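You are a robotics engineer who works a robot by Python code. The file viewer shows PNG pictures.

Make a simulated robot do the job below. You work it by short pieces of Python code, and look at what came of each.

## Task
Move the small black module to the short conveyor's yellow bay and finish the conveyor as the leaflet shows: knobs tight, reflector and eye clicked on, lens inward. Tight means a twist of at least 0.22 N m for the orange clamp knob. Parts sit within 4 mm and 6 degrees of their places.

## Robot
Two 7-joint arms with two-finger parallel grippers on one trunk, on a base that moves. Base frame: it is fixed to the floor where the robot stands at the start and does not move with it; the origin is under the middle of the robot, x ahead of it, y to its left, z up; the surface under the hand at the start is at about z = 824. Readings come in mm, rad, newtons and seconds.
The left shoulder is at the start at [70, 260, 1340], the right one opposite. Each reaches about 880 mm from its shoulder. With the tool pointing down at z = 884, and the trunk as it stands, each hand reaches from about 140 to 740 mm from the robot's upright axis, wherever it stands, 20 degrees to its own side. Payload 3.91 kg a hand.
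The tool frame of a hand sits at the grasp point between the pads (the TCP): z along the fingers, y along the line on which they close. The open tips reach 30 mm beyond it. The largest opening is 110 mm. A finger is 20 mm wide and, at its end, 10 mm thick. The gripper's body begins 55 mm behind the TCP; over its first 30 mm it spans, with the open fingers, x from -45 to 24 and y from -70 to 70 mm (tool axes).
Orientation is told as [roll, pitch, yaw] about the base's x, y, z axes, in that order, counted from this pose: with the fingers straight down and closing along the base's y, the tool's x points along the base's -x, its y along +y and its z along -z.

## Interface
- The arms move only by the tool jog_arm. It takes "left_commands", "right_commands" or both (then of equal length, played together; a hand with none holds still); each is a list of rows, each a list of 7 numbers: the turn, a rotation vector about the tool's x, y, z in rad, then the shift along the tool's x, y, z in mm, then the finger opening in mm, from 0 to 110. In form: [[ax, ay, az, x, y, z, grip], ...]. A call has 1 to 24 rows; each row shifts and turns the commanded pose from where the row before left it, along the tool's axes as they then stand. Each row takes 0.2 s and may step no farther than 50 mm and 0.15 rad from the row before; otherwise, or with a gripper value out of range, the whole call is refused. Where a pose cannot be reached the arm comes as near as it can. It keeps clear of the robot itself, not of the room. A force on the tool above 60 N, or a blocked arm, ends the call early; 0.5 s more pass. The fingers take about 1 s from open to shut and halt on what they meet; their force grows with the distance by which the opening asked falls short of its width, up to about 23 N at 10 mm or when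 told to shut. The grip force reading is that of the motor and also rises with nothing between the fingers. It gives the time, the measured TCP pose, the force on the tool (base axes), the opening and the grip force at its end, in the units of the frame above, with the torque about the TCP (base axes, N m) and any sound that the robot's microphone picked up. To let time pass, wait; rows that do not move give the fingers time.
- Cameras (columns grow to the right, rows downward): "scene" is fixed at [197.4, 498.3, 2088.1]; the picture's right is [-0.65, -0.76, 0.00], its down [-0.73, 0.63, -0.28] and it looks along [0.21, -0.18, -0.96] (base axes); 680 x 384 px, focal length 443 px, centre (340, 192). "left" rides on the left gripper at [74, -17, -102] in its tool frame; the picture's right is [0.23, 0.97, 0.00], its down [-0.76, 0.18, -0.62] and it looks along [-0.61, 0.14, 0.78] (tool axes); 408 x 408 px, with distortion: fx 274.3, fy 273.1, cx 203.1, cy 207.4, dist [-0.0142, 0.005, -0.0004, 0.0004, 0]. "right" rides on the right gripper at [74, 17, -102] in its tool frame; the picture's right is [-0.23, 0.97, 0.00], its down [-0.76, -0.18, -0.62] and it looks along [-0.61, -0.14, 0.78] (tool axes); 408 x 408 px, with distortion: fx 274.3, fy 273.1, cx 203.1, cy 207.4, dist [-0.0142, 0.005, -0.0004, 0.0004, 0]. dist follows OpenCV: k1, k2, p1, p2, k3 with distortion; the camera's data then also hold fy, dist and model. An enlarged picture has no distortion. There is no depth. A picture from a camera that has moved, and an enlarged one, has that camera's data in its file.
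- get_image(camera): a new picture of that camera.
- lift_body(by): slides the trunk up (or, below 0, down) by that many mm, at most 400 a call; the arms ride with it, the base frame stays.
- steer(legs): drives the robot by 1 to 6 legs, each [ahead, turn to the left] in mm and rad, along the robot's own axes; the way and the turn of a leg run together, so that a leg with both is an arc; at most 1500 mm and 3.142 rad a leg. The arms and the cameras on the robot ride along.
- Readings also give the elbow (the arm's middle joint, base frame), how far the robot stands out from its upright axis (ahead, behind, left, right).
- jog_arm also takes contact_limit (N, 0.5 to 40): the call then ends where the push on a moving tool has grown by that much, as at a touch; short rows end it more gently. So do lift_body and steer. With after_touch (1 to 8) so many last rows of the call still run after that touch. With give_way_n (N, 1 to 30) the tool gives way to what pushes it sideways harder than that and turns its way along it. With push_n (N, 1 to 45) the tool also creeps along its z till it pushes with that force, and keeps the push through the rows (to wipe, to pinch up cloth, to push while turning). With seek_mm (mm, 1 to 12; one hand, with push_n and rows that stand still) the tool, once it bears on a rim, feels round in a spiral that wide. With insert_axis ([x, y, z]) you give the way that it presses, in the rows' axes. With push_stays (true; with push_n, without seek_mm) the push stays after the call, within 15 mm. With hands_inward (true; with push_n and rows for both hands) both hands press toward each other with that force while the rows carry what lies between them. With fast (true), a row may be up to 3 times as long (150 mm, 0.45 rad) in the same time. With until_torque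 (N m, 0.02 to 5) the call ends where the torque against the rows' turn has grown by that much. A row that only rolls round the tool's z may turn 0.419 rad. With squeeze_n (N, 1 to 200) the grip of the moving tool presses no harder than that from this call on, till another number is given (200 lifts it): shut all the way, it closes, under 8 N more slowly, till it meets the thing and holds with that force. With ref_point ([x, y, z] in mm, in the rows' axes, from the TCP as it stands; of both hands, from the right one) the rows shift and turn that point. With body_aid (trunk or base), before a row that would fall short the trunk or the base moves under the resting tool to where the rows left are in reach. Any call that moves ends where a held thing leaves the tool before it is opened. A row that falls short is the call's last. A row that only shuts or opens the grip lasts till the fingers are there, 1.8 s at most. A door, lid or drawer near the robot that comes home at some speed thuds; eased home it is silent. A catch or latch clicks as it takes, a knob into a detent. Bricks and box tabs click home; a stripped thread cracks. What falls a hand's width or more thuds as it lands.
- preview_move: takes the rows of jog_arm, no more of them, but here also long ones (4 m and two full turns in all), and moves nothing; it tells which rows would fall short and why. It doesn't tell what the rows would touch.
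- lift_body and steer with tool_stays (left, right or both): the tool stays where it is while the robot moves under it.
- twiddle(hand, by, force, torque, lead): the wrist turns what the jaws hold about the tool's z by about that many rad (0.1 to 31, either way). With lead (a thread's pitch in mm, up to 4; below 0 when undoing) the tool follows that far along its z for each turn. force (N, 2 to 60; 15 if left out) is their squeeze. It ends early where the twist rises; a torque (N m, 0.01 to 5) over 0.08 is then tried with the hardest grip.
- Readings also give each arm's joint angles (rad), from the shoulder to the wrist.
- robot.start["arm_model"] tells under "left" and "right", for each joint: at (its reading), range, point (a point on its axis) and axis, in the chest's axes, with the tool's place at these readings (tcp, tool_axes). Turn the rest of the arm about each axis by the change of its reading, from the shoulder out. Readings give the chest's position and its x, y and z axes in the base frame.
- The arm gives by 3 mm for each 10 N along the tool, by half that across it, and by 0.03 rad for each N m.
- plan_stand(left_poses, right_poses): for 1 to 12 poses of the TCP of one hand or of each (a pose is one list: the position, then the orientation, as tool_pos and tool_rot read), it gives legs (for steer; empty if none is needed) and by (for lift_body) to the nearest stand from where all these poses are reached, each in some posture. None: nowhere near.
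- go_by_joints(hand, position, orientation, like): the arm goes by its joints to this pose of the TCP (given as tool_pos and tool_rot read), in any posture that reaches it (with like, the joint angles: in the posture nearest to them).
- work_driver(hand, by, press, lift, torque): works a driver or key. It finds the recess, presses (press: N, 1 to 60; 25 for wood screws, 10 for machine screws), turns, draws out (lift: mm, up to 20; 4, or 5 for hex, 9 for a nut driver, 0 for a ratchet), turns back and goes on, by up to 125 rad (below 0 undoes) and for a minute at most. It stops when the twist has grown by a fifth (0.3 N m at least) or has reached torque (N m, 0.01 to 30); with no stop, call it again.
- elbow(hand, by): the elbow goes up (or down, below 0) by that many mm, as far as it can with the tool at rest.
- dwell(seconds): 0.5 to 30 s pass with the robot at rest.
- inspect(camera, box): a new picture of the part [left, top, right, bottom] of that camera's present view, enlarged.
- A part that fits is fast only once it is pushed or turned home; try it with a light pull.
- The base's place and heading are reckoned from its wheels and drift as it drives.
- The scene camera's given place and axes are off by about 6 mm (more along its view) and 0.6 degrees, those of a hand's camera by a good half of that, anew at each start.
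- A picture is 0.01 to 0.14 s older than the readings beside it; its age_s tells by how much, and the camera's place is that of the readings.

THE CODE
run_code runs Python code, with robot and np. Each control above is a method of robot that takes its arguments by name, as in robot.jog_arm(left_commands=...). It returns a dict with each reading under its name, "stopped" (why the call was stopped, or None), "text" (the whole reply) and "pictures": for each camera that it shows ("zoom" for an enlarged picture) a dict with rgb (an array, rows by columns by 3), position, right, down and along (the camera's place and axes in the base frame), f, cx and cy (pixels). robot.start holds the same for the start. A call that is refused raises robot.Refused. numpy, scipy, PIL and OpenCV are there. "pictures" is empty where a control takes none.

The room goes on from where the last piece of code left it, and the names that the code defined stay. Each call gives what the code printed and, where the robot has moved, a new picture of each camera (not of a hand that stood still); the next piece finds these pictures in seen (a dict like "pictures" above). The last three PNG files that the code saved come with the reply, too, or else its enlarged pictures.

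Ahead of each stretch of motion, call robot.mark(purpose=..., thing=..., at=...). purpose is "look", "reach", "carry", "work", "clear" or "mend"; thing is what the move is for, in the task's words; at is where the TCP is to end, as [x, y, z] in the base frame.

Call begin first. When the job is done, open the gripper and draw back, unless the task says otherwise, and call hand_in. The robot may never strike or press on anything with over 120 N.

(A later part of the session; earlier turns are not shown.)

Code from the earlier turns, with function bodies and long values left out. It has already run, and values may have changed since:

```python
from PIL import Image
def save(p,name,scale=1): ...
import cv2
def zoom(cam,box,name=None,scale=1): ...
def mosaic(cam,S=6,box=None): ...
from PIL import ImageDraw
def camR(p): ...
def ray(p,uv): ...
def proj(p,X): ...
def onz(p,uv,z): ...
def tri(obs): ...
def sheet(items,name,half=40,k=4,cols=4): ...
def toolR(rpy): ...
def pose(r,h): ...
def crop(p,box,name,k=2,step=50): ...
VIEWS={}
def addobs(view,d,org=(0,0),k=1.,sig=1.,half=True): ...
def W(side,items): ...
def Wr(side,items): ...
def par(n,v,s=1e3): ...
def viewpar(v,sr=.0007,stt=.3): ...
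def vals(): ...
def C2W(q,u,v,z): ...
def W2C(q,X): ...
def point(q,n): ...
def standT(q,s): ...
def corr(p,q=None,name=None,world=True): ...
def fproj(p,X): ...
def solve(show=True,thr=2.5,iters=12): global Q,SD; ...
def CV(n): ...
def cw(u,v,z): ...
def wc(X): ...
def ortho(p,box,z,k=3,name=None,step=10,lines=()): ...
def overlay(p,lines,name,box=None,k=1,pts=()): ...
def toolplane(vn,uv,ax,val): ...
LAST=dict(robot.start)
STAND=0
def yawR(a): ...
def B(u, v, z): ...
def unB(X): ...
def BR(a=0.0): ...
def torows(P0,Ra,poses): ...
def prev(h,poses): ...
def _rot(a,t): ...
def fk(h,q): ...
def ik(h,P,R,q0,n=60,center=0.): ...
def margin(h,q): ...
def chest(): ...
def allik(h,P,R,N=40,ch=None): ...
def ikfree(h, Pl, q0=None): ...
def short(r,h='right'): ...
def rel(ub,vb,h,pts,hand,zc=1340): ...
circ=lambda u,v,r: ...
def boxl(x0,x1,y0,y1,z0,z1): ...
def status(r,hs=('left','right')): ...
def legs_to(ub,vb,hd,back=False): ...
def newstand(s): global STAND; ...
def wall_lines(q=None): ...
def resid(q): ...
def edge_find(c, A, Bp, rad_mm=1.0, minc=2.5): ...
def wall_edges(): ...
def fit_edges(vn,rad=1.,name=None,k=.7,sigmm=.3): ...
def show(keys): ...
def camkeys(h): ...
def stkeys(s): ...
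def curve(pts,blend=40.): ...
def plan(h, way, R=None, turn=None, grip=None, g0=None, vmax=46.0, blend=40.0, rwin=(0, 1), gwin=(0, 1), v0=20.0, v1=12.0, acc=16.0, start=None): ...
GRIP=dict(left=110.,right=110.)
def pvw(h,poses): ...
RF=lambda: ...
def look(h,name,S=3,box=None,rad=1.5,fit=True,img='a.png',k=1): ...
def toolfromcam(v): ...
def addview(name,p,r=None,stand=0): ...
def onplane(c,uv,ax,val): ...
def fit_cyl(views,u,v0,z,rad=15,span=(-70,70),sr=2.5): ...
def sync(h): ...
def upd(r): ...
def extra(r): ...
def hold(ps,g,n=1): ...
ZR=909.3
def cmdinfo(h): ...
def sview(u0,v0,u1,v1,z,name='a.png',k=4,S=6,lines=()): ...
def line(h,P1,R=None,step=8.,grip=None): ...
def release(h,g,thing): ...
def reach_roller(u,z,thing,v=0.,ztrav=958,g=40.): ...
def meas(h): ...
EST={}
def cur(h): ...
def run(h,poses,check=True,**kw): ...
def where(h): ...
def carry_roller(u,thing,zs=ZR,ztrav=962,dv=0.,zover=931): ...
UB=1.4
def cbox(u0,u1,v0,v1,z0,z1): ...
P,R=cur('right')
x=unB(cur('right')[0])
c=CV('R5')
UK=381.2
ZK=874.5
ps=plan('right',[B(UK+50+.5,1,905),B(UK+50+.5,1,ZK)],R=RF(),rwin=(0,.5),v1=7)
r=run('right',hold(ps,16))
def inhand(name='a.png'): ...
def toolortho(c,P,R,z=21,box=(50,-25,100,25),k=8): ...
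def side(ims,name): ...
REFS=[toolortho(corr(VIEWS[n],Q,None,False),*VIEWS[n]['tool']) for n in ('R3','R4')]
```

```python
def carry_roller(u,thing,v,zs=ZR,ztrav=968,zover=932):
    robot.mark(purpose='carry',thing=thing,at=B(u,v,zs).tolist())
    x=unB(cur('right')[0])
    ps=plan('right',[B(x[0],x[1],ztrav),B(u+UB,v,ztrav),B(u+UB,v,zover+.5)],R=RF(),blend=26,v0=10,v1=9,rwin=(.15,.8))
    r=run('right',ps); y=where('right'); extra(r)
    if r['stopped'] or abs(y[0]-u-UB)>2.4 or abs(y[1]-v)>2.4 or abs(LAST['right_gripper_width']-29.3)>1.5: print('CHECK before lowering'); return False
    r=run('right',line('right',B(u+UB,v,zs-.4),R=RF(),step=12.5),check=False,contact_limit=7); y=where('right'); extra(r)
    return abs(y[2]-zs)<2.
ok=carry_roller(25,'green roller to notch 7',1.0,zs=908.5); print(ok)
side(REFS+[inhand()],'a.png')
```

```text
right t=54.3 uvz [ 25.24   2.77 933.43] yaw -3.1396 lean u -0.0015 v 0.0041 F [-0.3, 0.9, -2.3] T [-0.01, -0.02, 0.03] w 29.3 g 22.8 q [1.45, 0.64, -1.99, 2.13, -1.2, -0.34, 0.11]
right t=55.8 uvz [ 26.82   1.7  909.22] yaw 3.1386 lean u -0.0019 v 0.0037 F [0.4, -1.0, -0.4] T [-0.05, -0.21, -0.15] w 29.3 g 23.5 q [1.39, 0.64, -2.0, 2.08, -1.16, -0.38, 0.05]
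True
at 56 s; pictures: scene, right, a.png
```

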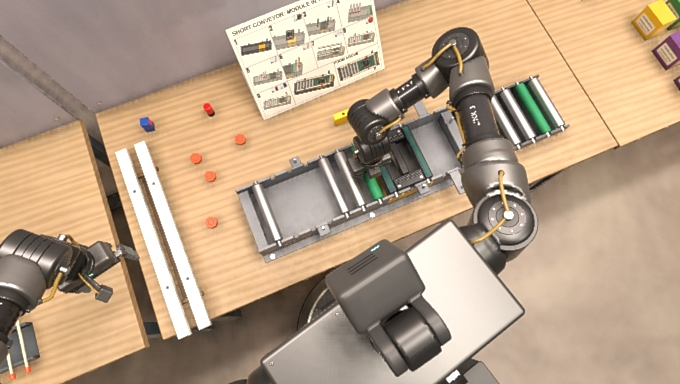

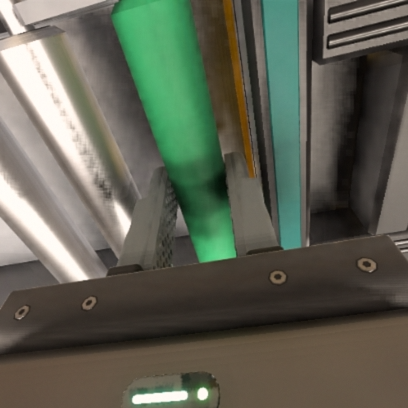

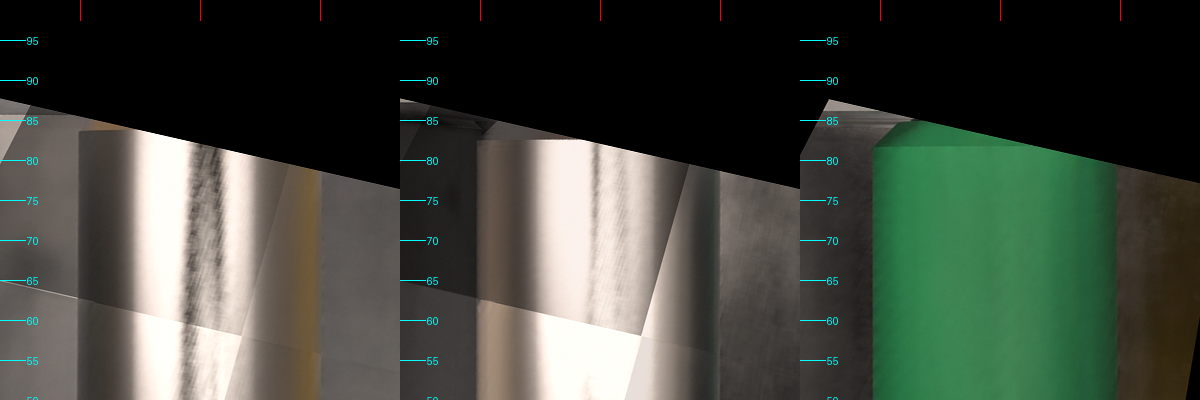

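```python
GAIN=.25
def reach_roller(u,z,thing,v=0.,ztrav=962,g=40.):
    x=unB(cur('right')[0]); robot.mark(purpose='reach',thing=thing,at=B(u,v,z).tolist())
    ps=plan('right',[B(x[0],x[1],ztrav),B(u,v,ztrav),B(u,v,z)],R=RF(),grip=g,blend=24,v0=14,v1=6,acc=13,gwin=(.3,.6),rwin=(.15,.7))
    r=run('right',hold(ps,16)); where('right'); extra(r); return r
release('right',36,'green roller in notch 7')
r=reach_roller(UK+200+1,ZK+.3,'green roller in the rack',v=.5)
side(REFS+[inhand()],'a.png')
```

```text
| left_mean force: [-0.14, -0.19, 0.2]
  | right_mean force: [1.09, -0.25, 1.47]
right t=61.0 uvz [581.71  -0.46 874.62] yaw -3.1407 lean u 0.0005 v -0.0046 F [-1.3, 2.7, -0.4] T [0.07, -0.02, -0.05] w 29.5 g 22.8 q [1.18, 1.4, -2.15, 0.98, -0.67, 0.42, -1.54]
at 61 s; pictures: scene, right, a.png
```

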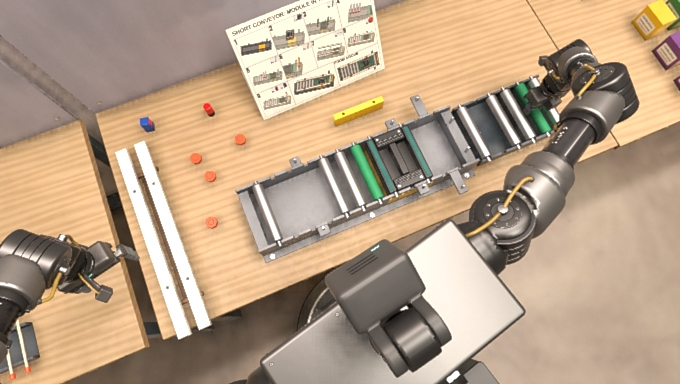

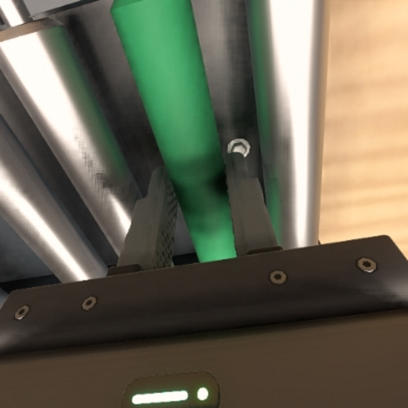

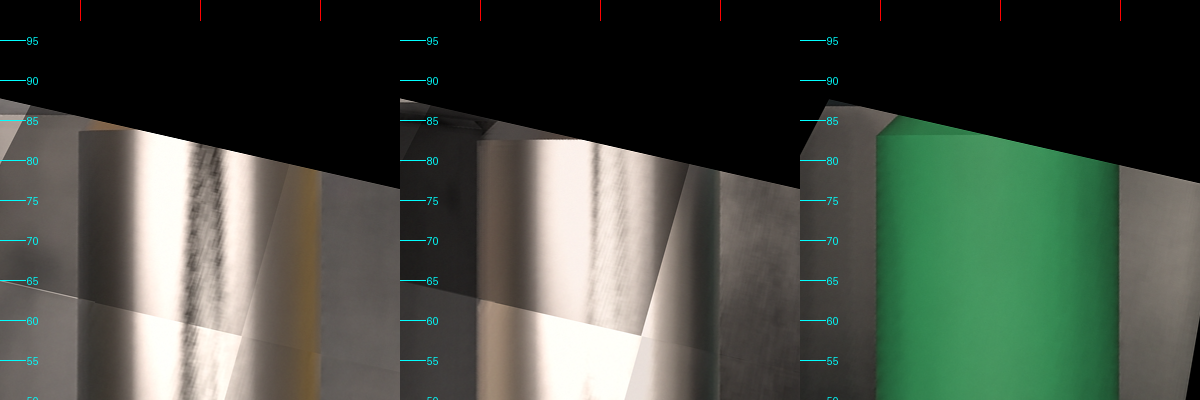

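```python
ok=carry_roller(225,'green roller to notch 11',-.1,zs=909.2); print(ok)
if ok:
    release('right',36,'green roller in notch 11')
    r=reach_roller(UK+.3,ZK+.3,'steel roller in the rack',v=.5,g=39)
    side(REFS+[inhand()],'a.png')
```

```text
right t=64.1 uvz [226.68   0.77 931.32] yaw -3.1412 lean u 0.0027 v -0.0037 F [-0.2, -0.2, -1.8] T [-0.02, 0.0, -0.01] w 29.2 g 23.3 q [1.41, 1.23, -1.98, 2.1, -1.1, -0.32, -0.55]
right t=65.3 uvz [226.84   0.47 909.69] yaw -3.1405 lean u 0.0014 v -0.0040 F [2.1, 0.3, 3.6] T [0.1, 0.1, 0.07] w 29.2 g 22.8 q [1.35, 1.21, -1.99, 2.05, -1.03, -0.34, -0.59]
True
  | left_mean force: [0.0, -0.29, -0.28]
  | right_mean force: [-0.12, 0.36, -0.57]
right t=69.4 uvz [382.08   0.01 874.48] yaw -3.1400 lean u 0.0011 v -0.0032 F [-0.6, 0.9, 0.0] T [0.0, 0.01, -0.01] w 29.1 g 22.8 q [1.25, 1.42, -2.03, 1.7, -0.8, -0.13, -1.12]
at 69 s; pictures: scene, right, a.png
```

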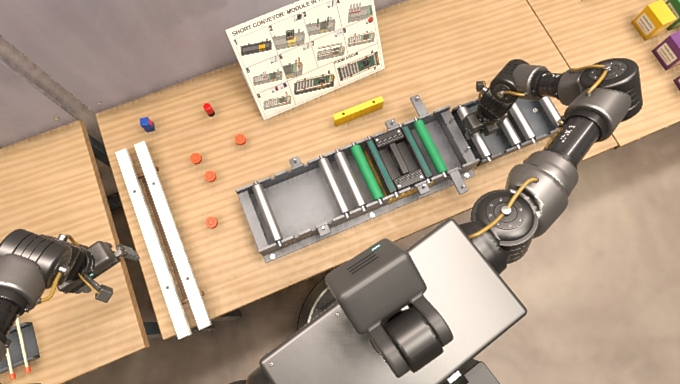

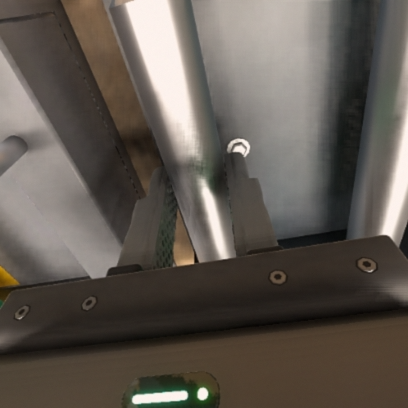

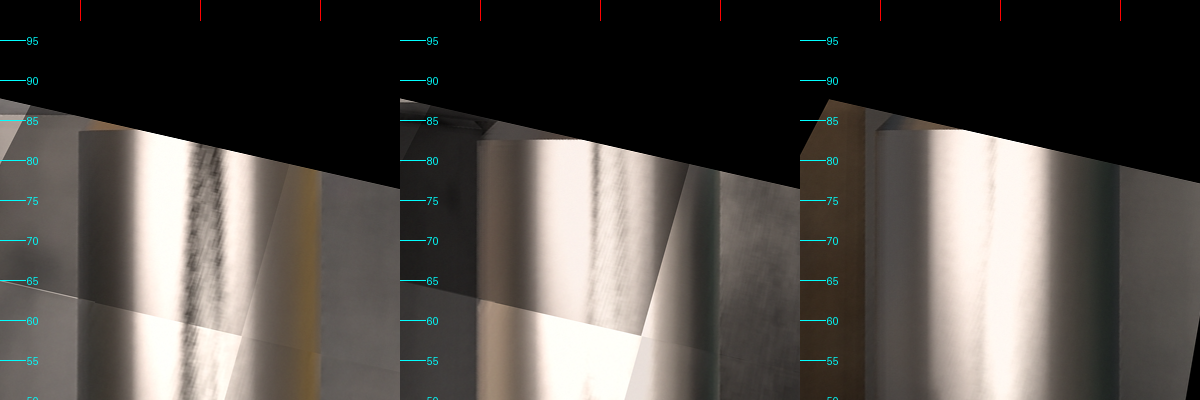

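```python
ok=carry_roller(-225,'steel roller to notch 2',-.7,zs=909.2); print(ok)
if ok:
    release('right',37,'steel roller in notch 2')
    r=reach_roller(UK+100+.3,ZK+.3,'steel roller in the rack',v=.7,g=40)
    side(REFS+[inhand()],'a.png')
```

```text
right t=73.7 uvz [-223.9    -1.41  932.08] yaw 3.1411 lean u 0.0003 v -0.0001 F [-1.0, 0.3, -0.8] T [-0.03, 0.04, 0.02] w 29.1 g 22.8 q [1.47, -0.04, -1.97, 1.6, -1.18, -0.11, 0.29]
right t=75.0 uvz [-223.52   -0.84  909.22] yaw 3.1412 lean u 0.0007 v -0.0018 F [0.3, 0.3, 0.4] T [0.02, 0.16, 0.03] w 29.1 g 23.2 q [1.43, -0.05, -2.0, 1.55, -1.15, -0.14, 0.26]
True
  | left_mean force: [-0.14, -0.18, -0.36]
  | right_mean force: [0.1, 0.36, 0.02]
right t=80.8 uvz [481.87  -0.09 874.76] yaw -3.1379 lean u 0.0005 v 0.0005 F [-0.4, 0.6, 0.8] T [0.04, 0.02, 0.03] w 29.2 g 23.2 q [1.35, 1.47, -2.19, 1.42, -0.73, 0.09, -1.35]
at 81 s; pictures: scene, right, a.png
```

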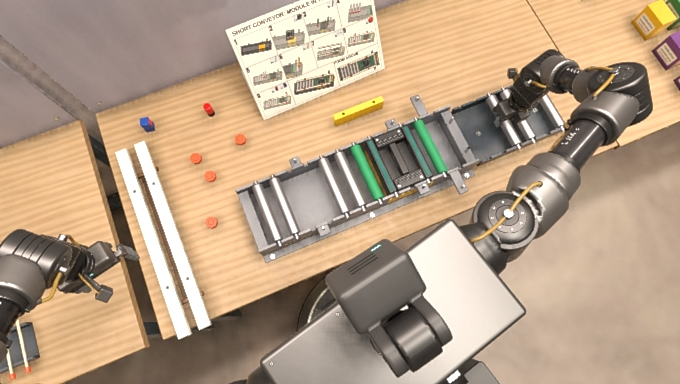

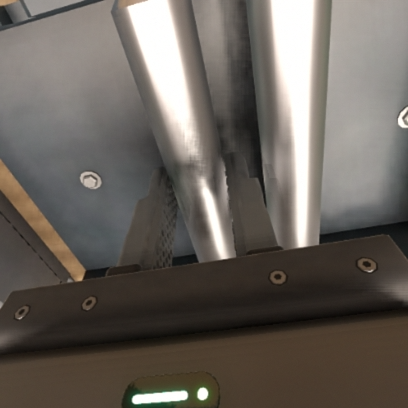

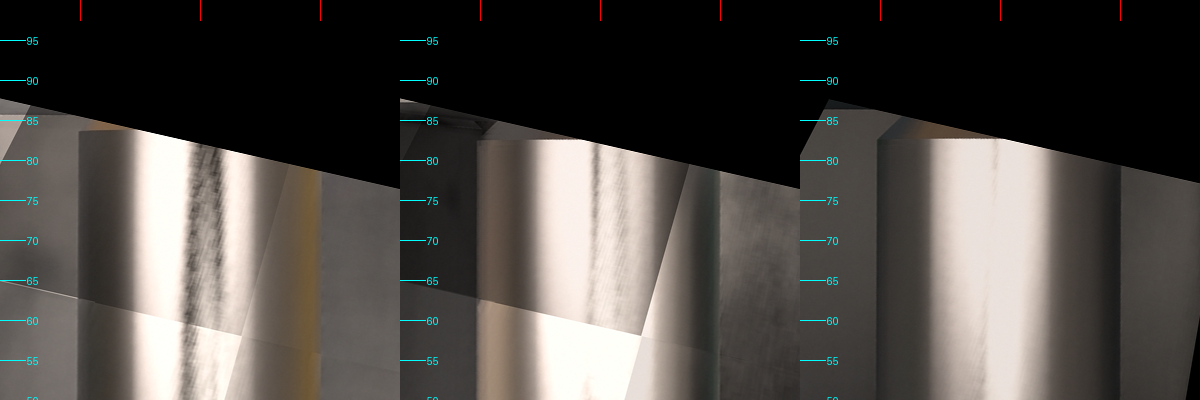

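```python
ok=carry_roller(-175,'steel roller to notch 3',.3,zs=909.4); print(ok)
if ok:
    release('right',37,'steel roller in notch 3')
    r=reach_roller(UK+150+.1,ZK+.3,'steel roller in the rack',v=.5,g=40)
    side(REFS+[inhand()],'a.png')
```

```text
right t=85.8 uvz [-173.14   -0.74  931.92] yaw -3.1381 lean u -0.0002 v 0.0009 F [0.0, -0.3, -1.4] T [-0.02, -0.01, 0.01] w 29.1 g 22.8 q [1.48, 0.09, -1.98, 1.76, -1.18, -0.17, 0.31]
right t=87.1 uvz [-173.26    0.76  910.35] yaw -3.1389 lean u 0.0001 v -0.0004 F [-0.2, 1.1, -2.3] T [0.0, 0.01, -0.02] w 29.1 g 23.1 q [1.43, 0.08, -2.0, 1.71, -1.15, -0.2, 0.27]
True
  | left_mean force: [-0.25, -0.11, 0.16]
  | right_mean force: [0.29, 0.16, -0.3]
right t=92.8 uvz [531.6   -1.52 874.32] yaw 3.1385 lean u -0.0024 v -0.0035 F [0.5, 2.9, -0.3] T [0.03, -0.01, -0.01] w 29.1 g 23.0 q [1.35, 1.45, -2.26, 1.23, -0.69, 0.24, -1.44]
at 93 s; pictures: scene, right, a.png
```

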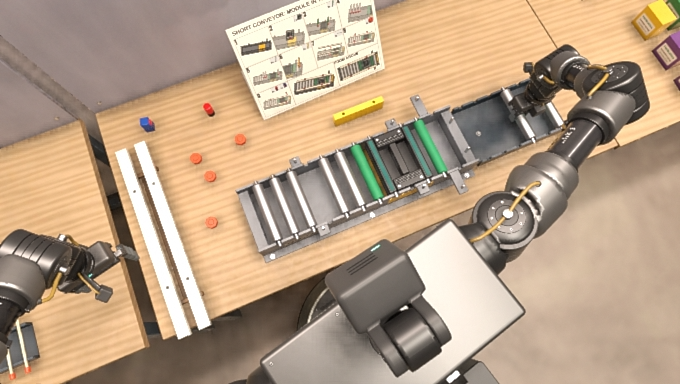

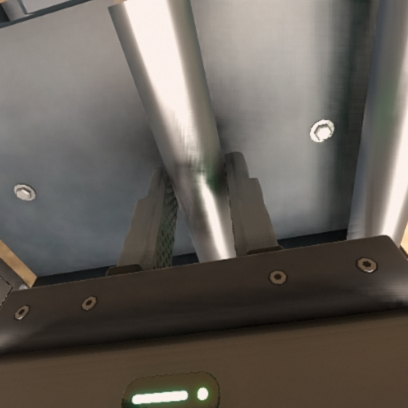

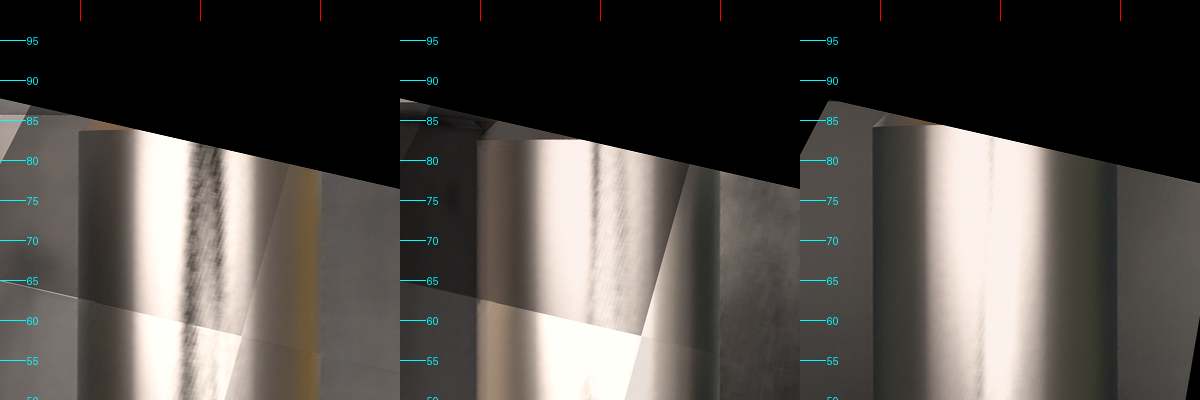

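```python
ok=carry_roller(-125,'steel roller to notch 4',-1.1,zs=908.8); print(ok)
if ok:
    release('right',37,'steel roller in notch 4')
    r=reach_roller(UK+250-.4,ZK+.3,'last steel roller in the rack',v=.8,g=42)
    side(REFS+[inhand()],'a.png')
```

```text
right t=97.1 uvz [-122.25   -2.57  932.4 ] yaw 3.1379 lean u -0.0032 v -0.0028 F [0.2, 0.4, -1.9] T [-0.03, -0.03, -0.02] w 29.1 g 22.8 q [1.46, 0.23, -1.96, 1.9, -1.21, -0.23, 0.31]
right t=98.6 uvz [-123.82   -0.13  908.91] yaw 3.1396 lean u -0.0021 v -0.0009 F [2.2, 0.8, 2.1] T [0.09, 0.21, 0.05] w 29.1 g 23.2 q [1.41, 0.22, -1.98, 1.84, -1.18, -0.26, 0.26]
True
  | left_mean force: [-0.12, -0.15, 0.08]
  | right_mean force: [0.48, 0.5, 0.62]
right t=104.8 uvz [632.16   0.77 874.54] yaw 3.1415 lean u 0.0008 v 0.0019 F [-0.4, 1.9, 1.1] T [0.03, -0.02, 0.03] w 29.0 g 22.6 q [0.99, 1.29, -2.12, 0.63, -0.6, 0.68, -1.59]
at 105 s; pictures: scene, right, a.png
```

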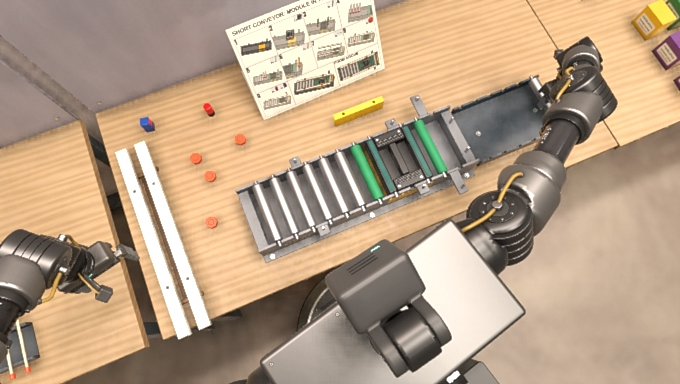

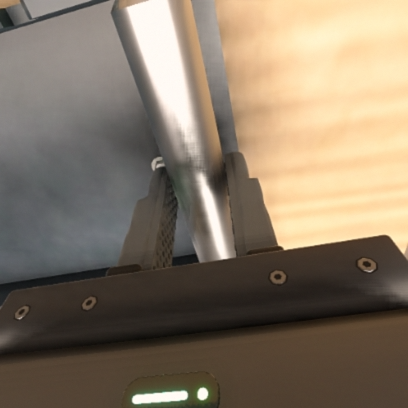

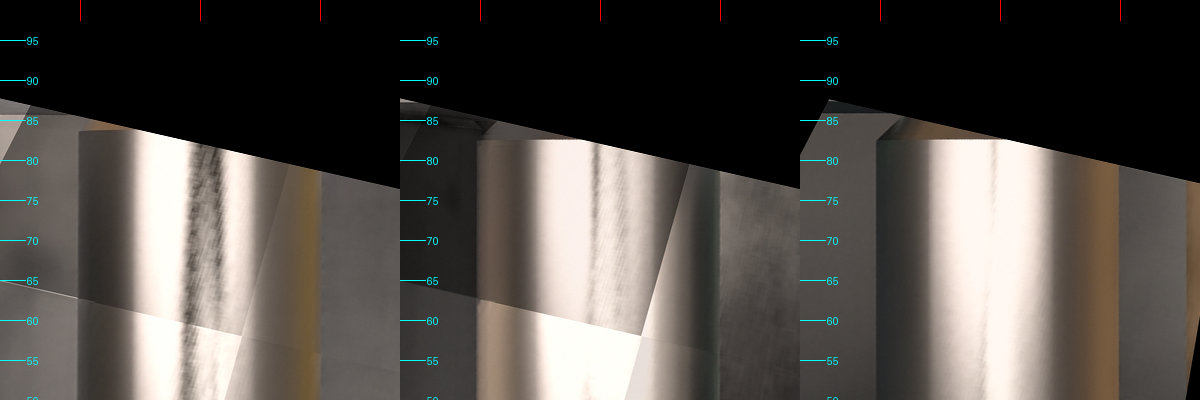

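```python
ok=carry_roller(275,'steel roller to notch 12',.4,zs=909.0); print(ok)
hL,hR=wc(point(Q,'holeL')),wc(point(Q,'holeR')); print(hL,hR)
M=sview(-10,160,200,240,Q['zh'],k=6,S=6,lines=[[hL[:2],hR[:2]]])
ortho(CV('R0'),[290,-70,345,70],Q['zp'],7,'b.png',step=2)
```

```text
right t=107.9 uvz [277.27   0.66 933.24] yaw -3.1415 lean u 0.0017 v 0.0019 F [0.5, -0.4, -1.1] T [0.01, 0.0, 0.0] w 28.9 g 23.0 q [1.5, 1.35, -2.08, 2.04, -1.05, -0.26, -0.72]
right t=109.2 uvz [276.83   0.17 910.09] yaw -3.1414 lean u 0.0000 v 0.0005 F [2.1, 2.9, 1.1] T [0.13, 0.16, 0.04] w 29.0 g 23.1 q [1.44, 1.32, -2.09, 1.99, -0.97, -0.28, -0.75]
True
[ 39.83 202.78 869.92] [139.8  203.04 869.92]
at 109 s; pictures: scene, right, a.png, b.png
```

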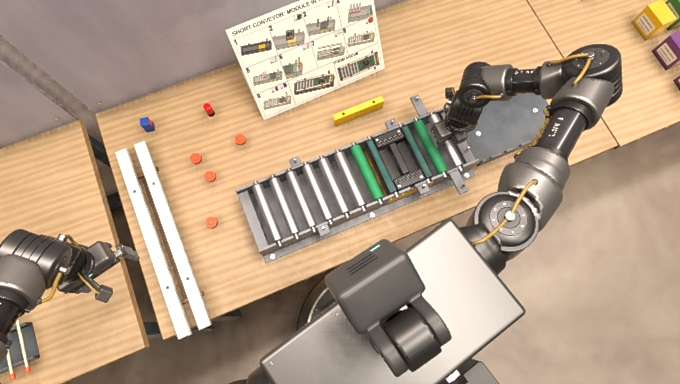

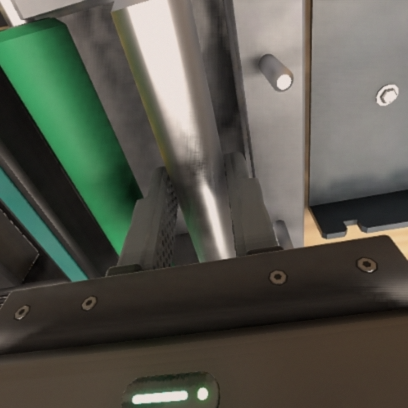

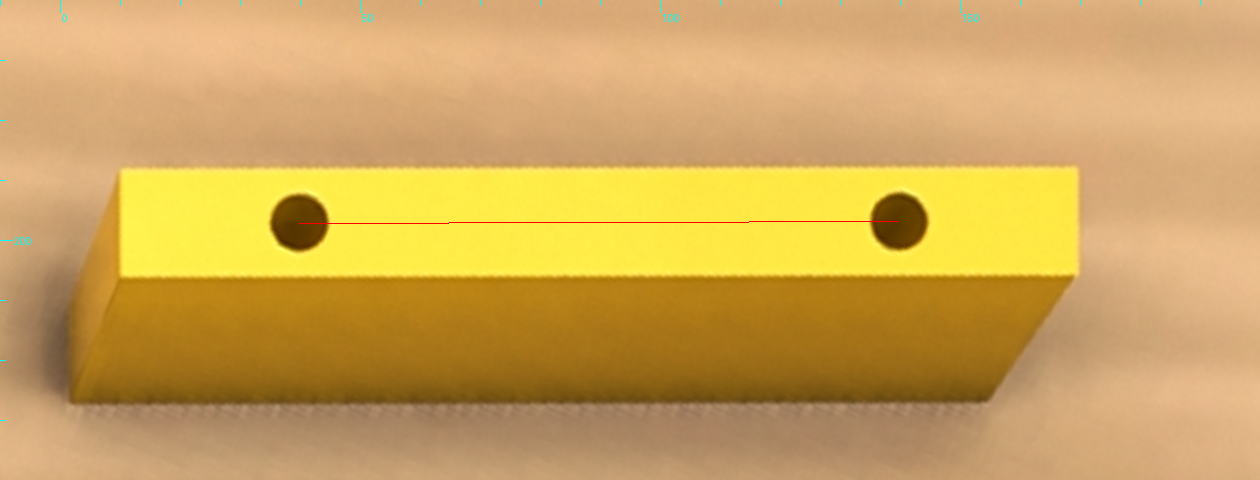

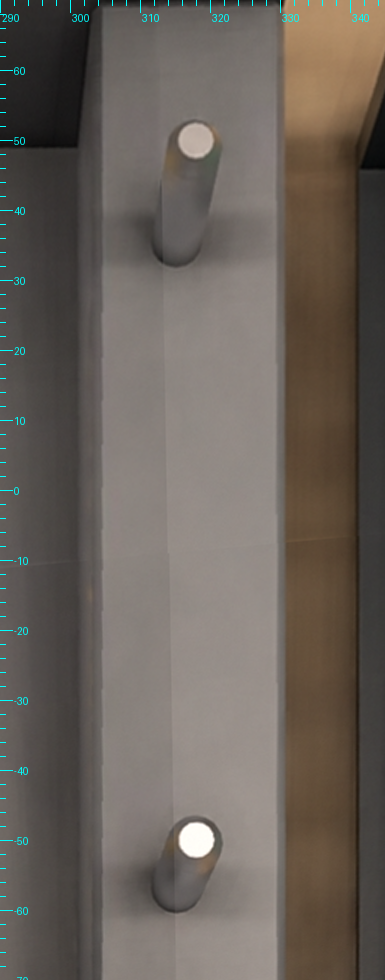

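```python
def hview(h,box=None,S=3):
    M=mosaic(h,S=S,box=box or [0,0,408,272]); M['stand']=STAND; M['tool']=toolfromcam(M)
    # shift the view to the best estimate of the tool pose
    P,R=meas(h); M['position']=M['position']+(P-M['tool'][0]); M['tool']=(P,M['tool'][1]); return M
Hv=hview('right',[240,30,330,120],5); ortho(corr(Hv),[300,30,340,70],Q['zp'],12,'a.png',step=2,lines=[[(318,30),(318,70)],[(300,50),(340,50)]])
release('right',36,'steel roller in notch 12')
x=unB(cur('right')[0]); ZS=877.
aS=np.arctan2(hR[1]-hL[1],hR[0]-hL[0])
robot.mark(purpose='reach',thing='yellow end stop',at=B(89.8,202.9,ZS).tolist())
ps=plan('right',[B(x[0],x[1],968),B(89.8+1,202.9,968),B(89.8+1,202.9,ZS)],R=BR(np.pi/2+aS),grip=34,blend=26,v0=14,v1=7,rwin=(.12,.8),gwin=(.3,.6))
print(len(ps),pvw('right',ps))
r=run('right',hold(ps,4)); where('right'); extra(r)
Hs=hview('right',[60,0,330,272],3); toolortho(corr(Hs,Q,None,False),*Hs['tool'],z=unB(meas('right')[0])[2]-Q['zh'],box=(10,-25,90,25),k=10).save('b.png')
```

```text
| left_mean force: [-0.06, 0.05, -0.29]
  | right_mean force: [0.99, 1.62, 1.11]
16 every row is in reach
right t=113.9 uvz [ 92.39 202.3  875.83] yaw 1.5788 lean u 0.0014 v -0.0028 F [-0.1, -0.6, 0.3] T [0.08, -0.03, 0.02] w 18.0 g 23.1 q [1.33, 0.61, -1.88, 1.2, -1.09, -0.03, 0.83]
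at 114 s; pictures: scene, right, a.png, b.png
```

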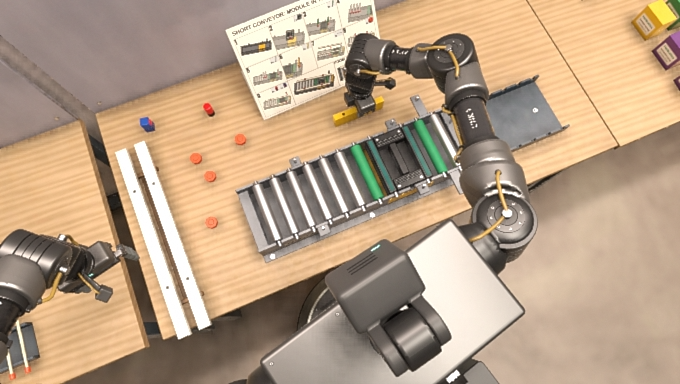

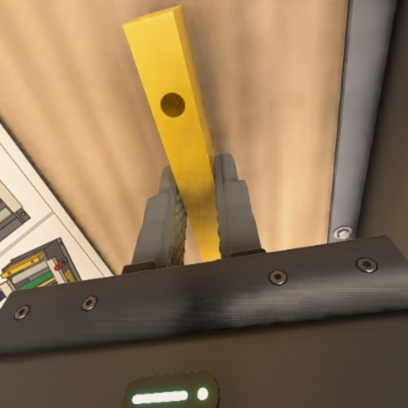

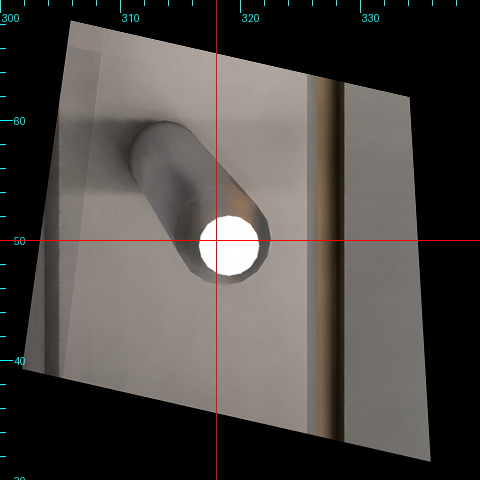

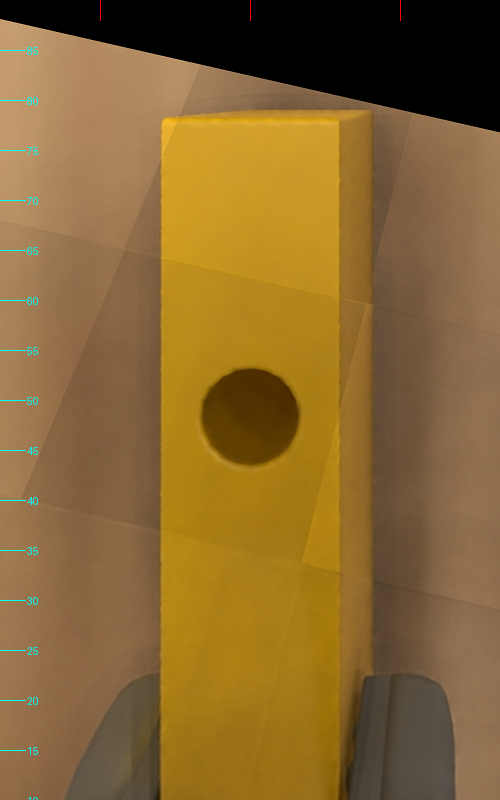

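```python
x=unB(cur('right')[0])
robot.mark(purpose='carry',thing='yellow end stop onto its pins',at=B(318,0,932.4).tolist())
ps=plan('right',[B(x[0],x[1],1000),B(319,1.4,1000),B(319,1.4,973)],R=RF(),blend=22,v0=10,v1=7,rwin=(.2,.9))
r=run('right',ps); where('right'); extra(r)
Hv=hview('right',None,3); c=corr(Hv); x=unB(Hv['tool'][0])
overlay(c,wall_lines(),'a.png',pts=[point(Q,'pinF'),point(Q,'pinN'),point(Q,'postN')])
toolortho(corr(Hv,Q,None,False),*Hv['tool'],z=6,box=(10,-25,90,25),k=10).save('b.png')
M=sview(270,-110,350,110,Q['zp'],'c.png',k=4,S=6)
```

```text
right t=117.6 uvz [318.93   0.89 971.64] yaw 3.1414 lean u -0.0009 v 0.0003 F [-0.1, -0.2, -1.9] T [0.0, 0.01, -0.01] w 18.0 g 22.7 q [1.66, 1.48, -2.09, 2.03, -1.18, -0.18, -0.83]
at 118 s; pictures: scene, right, a.png, b.png, c.png
```

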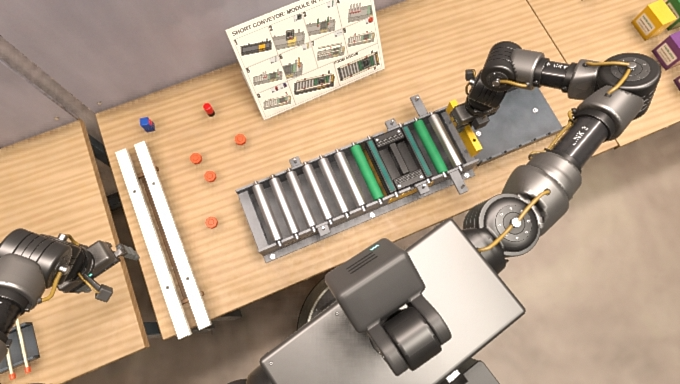

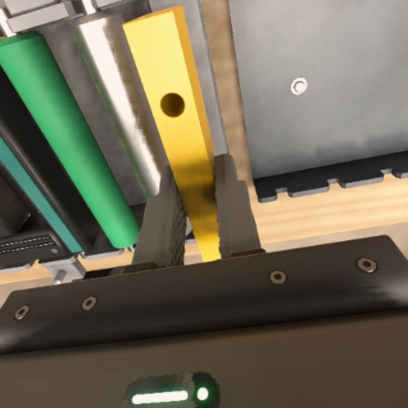

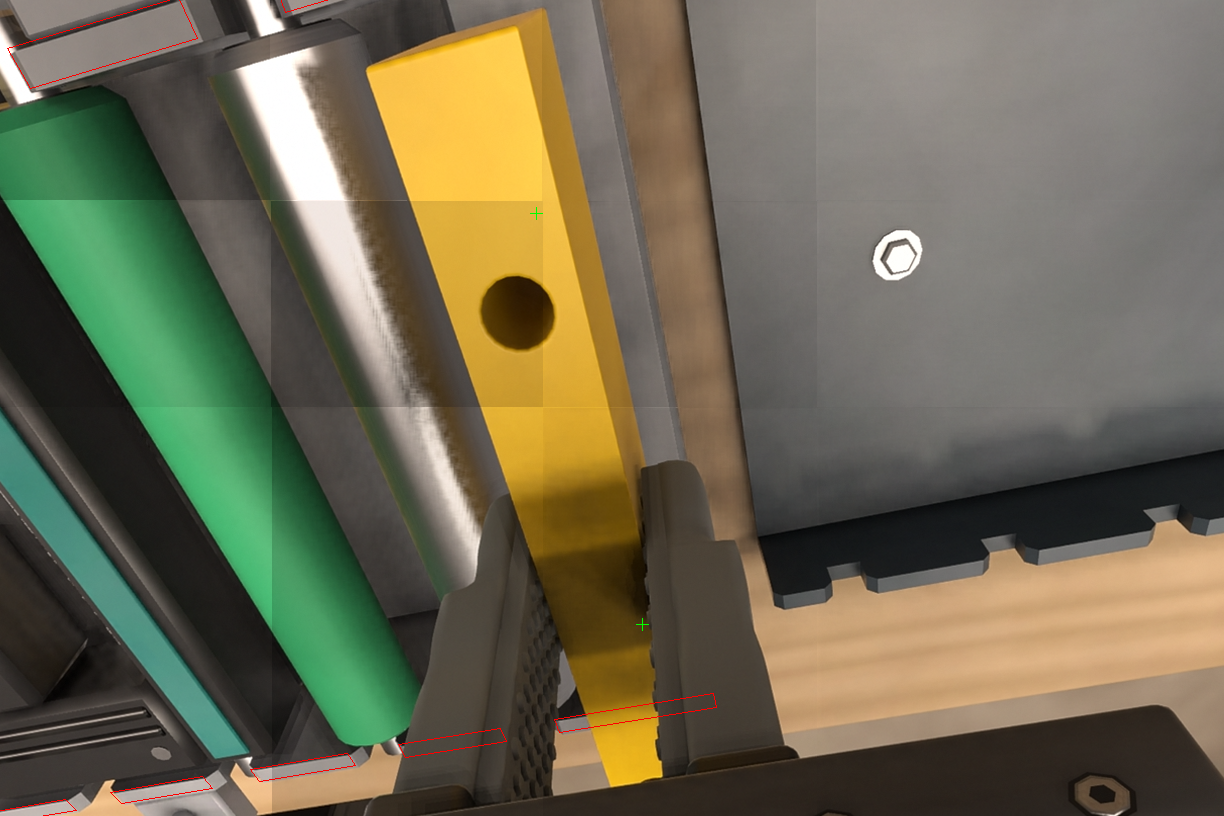

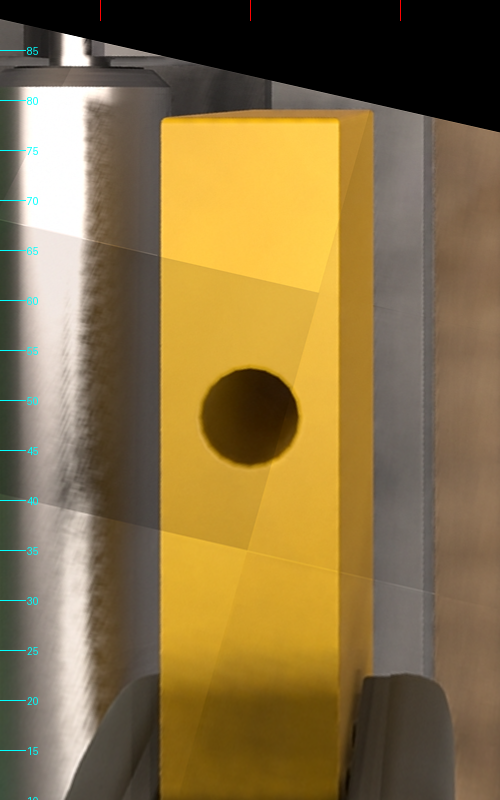

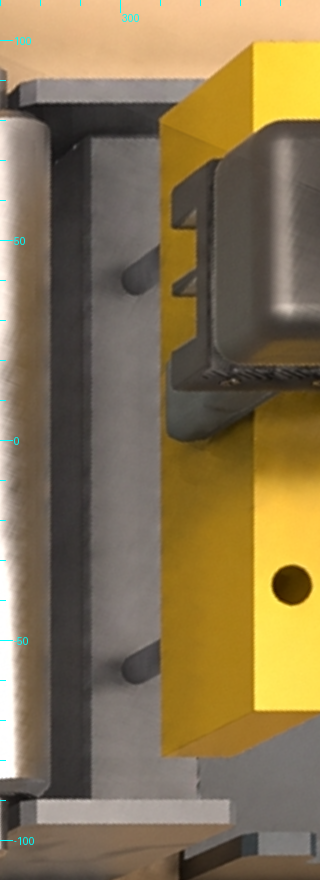

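```python
ps=[(B(319.3,1.2,z),RF(),GRIP['right']) for z in (967,955,943,931.5)]
r=run('right',ps,contact_limit=6); where('right'); extra(r)
```

```text
STOPPED stopped in row 4 (right hand): the force on the tool changed by as much as was asked; the commanded pose now lies on the row's line, as far along as the tool got
right t=120.0 uvz [319.36   1.28 935.74] yaw 3.1410 lean u -0.0026 v 0.0012 F [-0.6, -0.1, -1.7] T [0.02, -0.01, 0.01] w 18.0 g 22.7 q [1.56, 1.44, -2.12, 1.96, -1.04, -0.21, -0.87]
  | stopped in row 4 (right hand): the force on the tool changed by as much as was asked; the commanded pose now lies on the row's line, as far along as the tool got
at 120 s; pictures: scene, right
```

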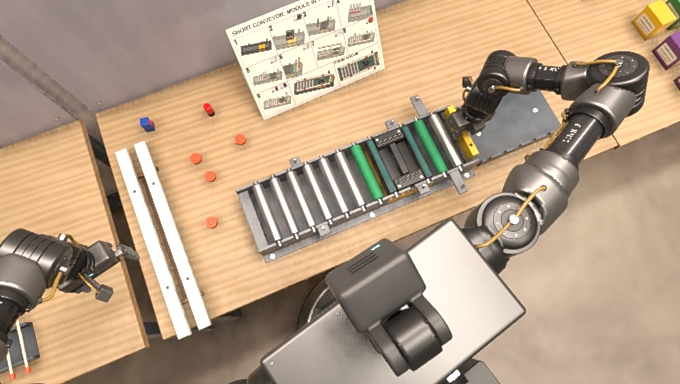

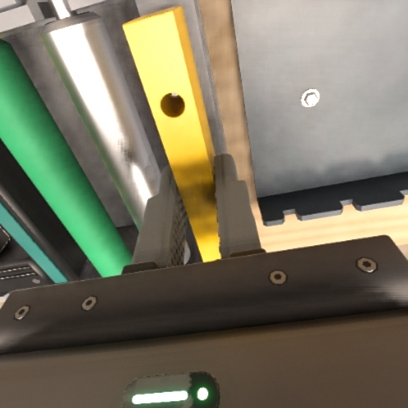

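```python
M=sview(270,-110,350,110,878,'a.png',k=5,S=6)
Hv=hview('right',[100,0,260,170],4); save(Hv,'b.png',1.5)
c=CV('R0')
# foot of the pins gives the cross bar's top
for v,uv in ((50,(315.2,35.5)),(-50,(315.3,-56.6))):
    o=wc(c['position']); s=np.hypot(uv[0]-o[0],uv[1]-o[1])/np.hypot(318-o[0],v-o[1]); print(o[2]-(o[2]-Q['zp'])/s)
```

```text
878.8169369901257
879.9841377549049
at 120 s; pictures: a.png, b.png
```

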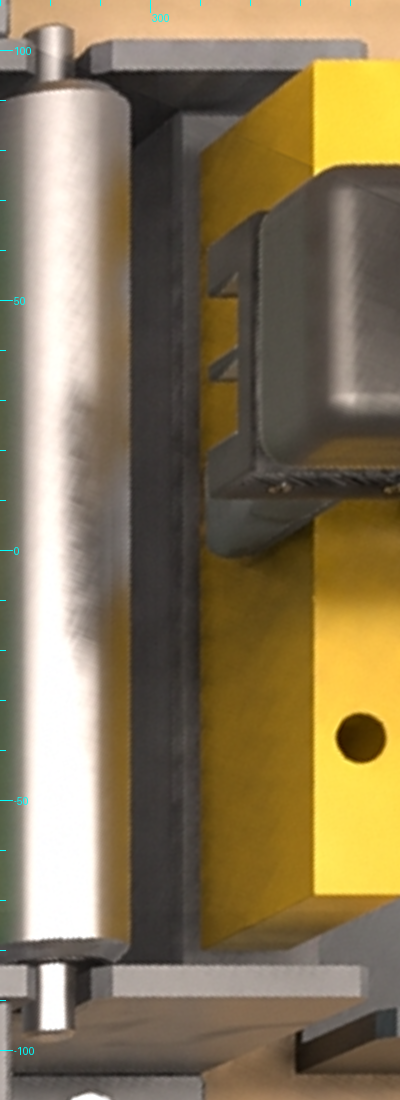

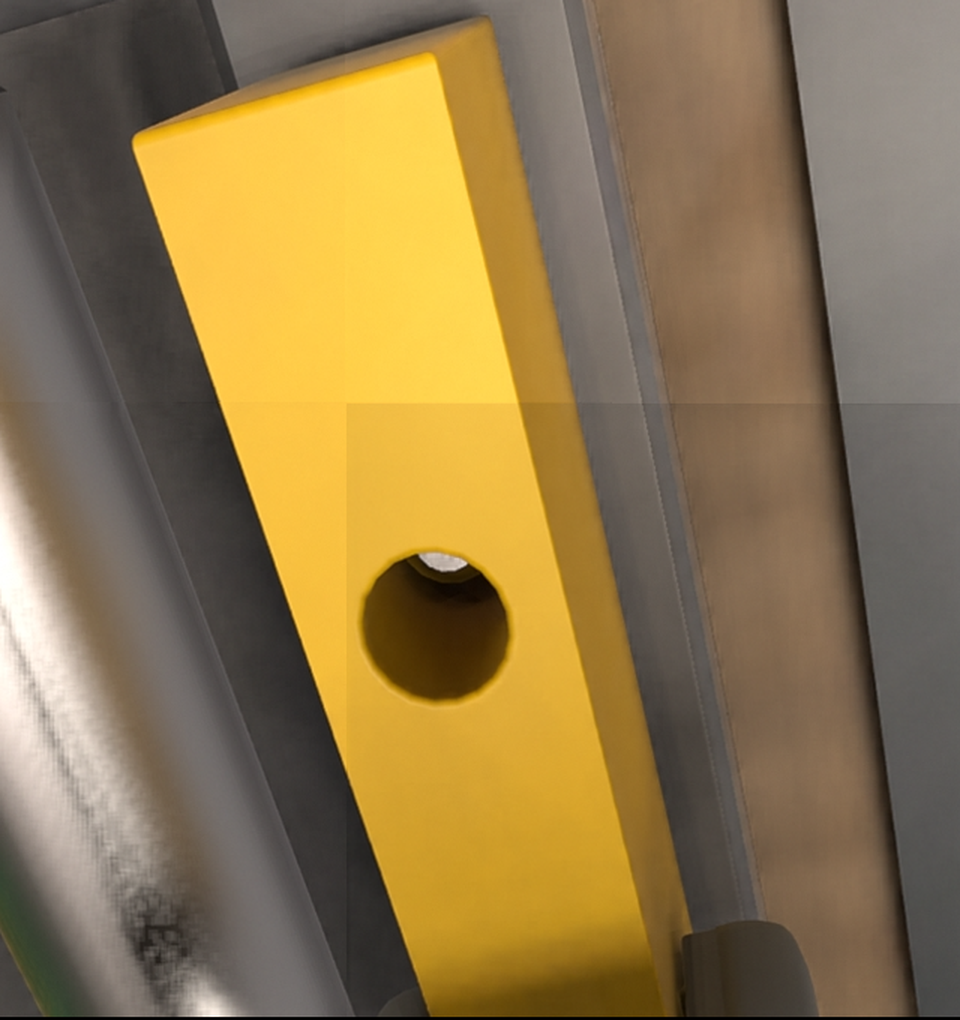

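```python
ortho(CV('L1'),[-680,-130,-380,330],847,2.4,'a.png')
ortho(CV('S0'),[-680,-130,-380,330],847,2.4,'b.png')
ortho(CV('L0'),[-680,-30,-380,330],847,2.4,'c.png')
print(wc(CV('L1')['position']))
```

```text
[-592.66 -117.45 1218.68]
at 120 s; pictures: a.png, b.png, c.png
```

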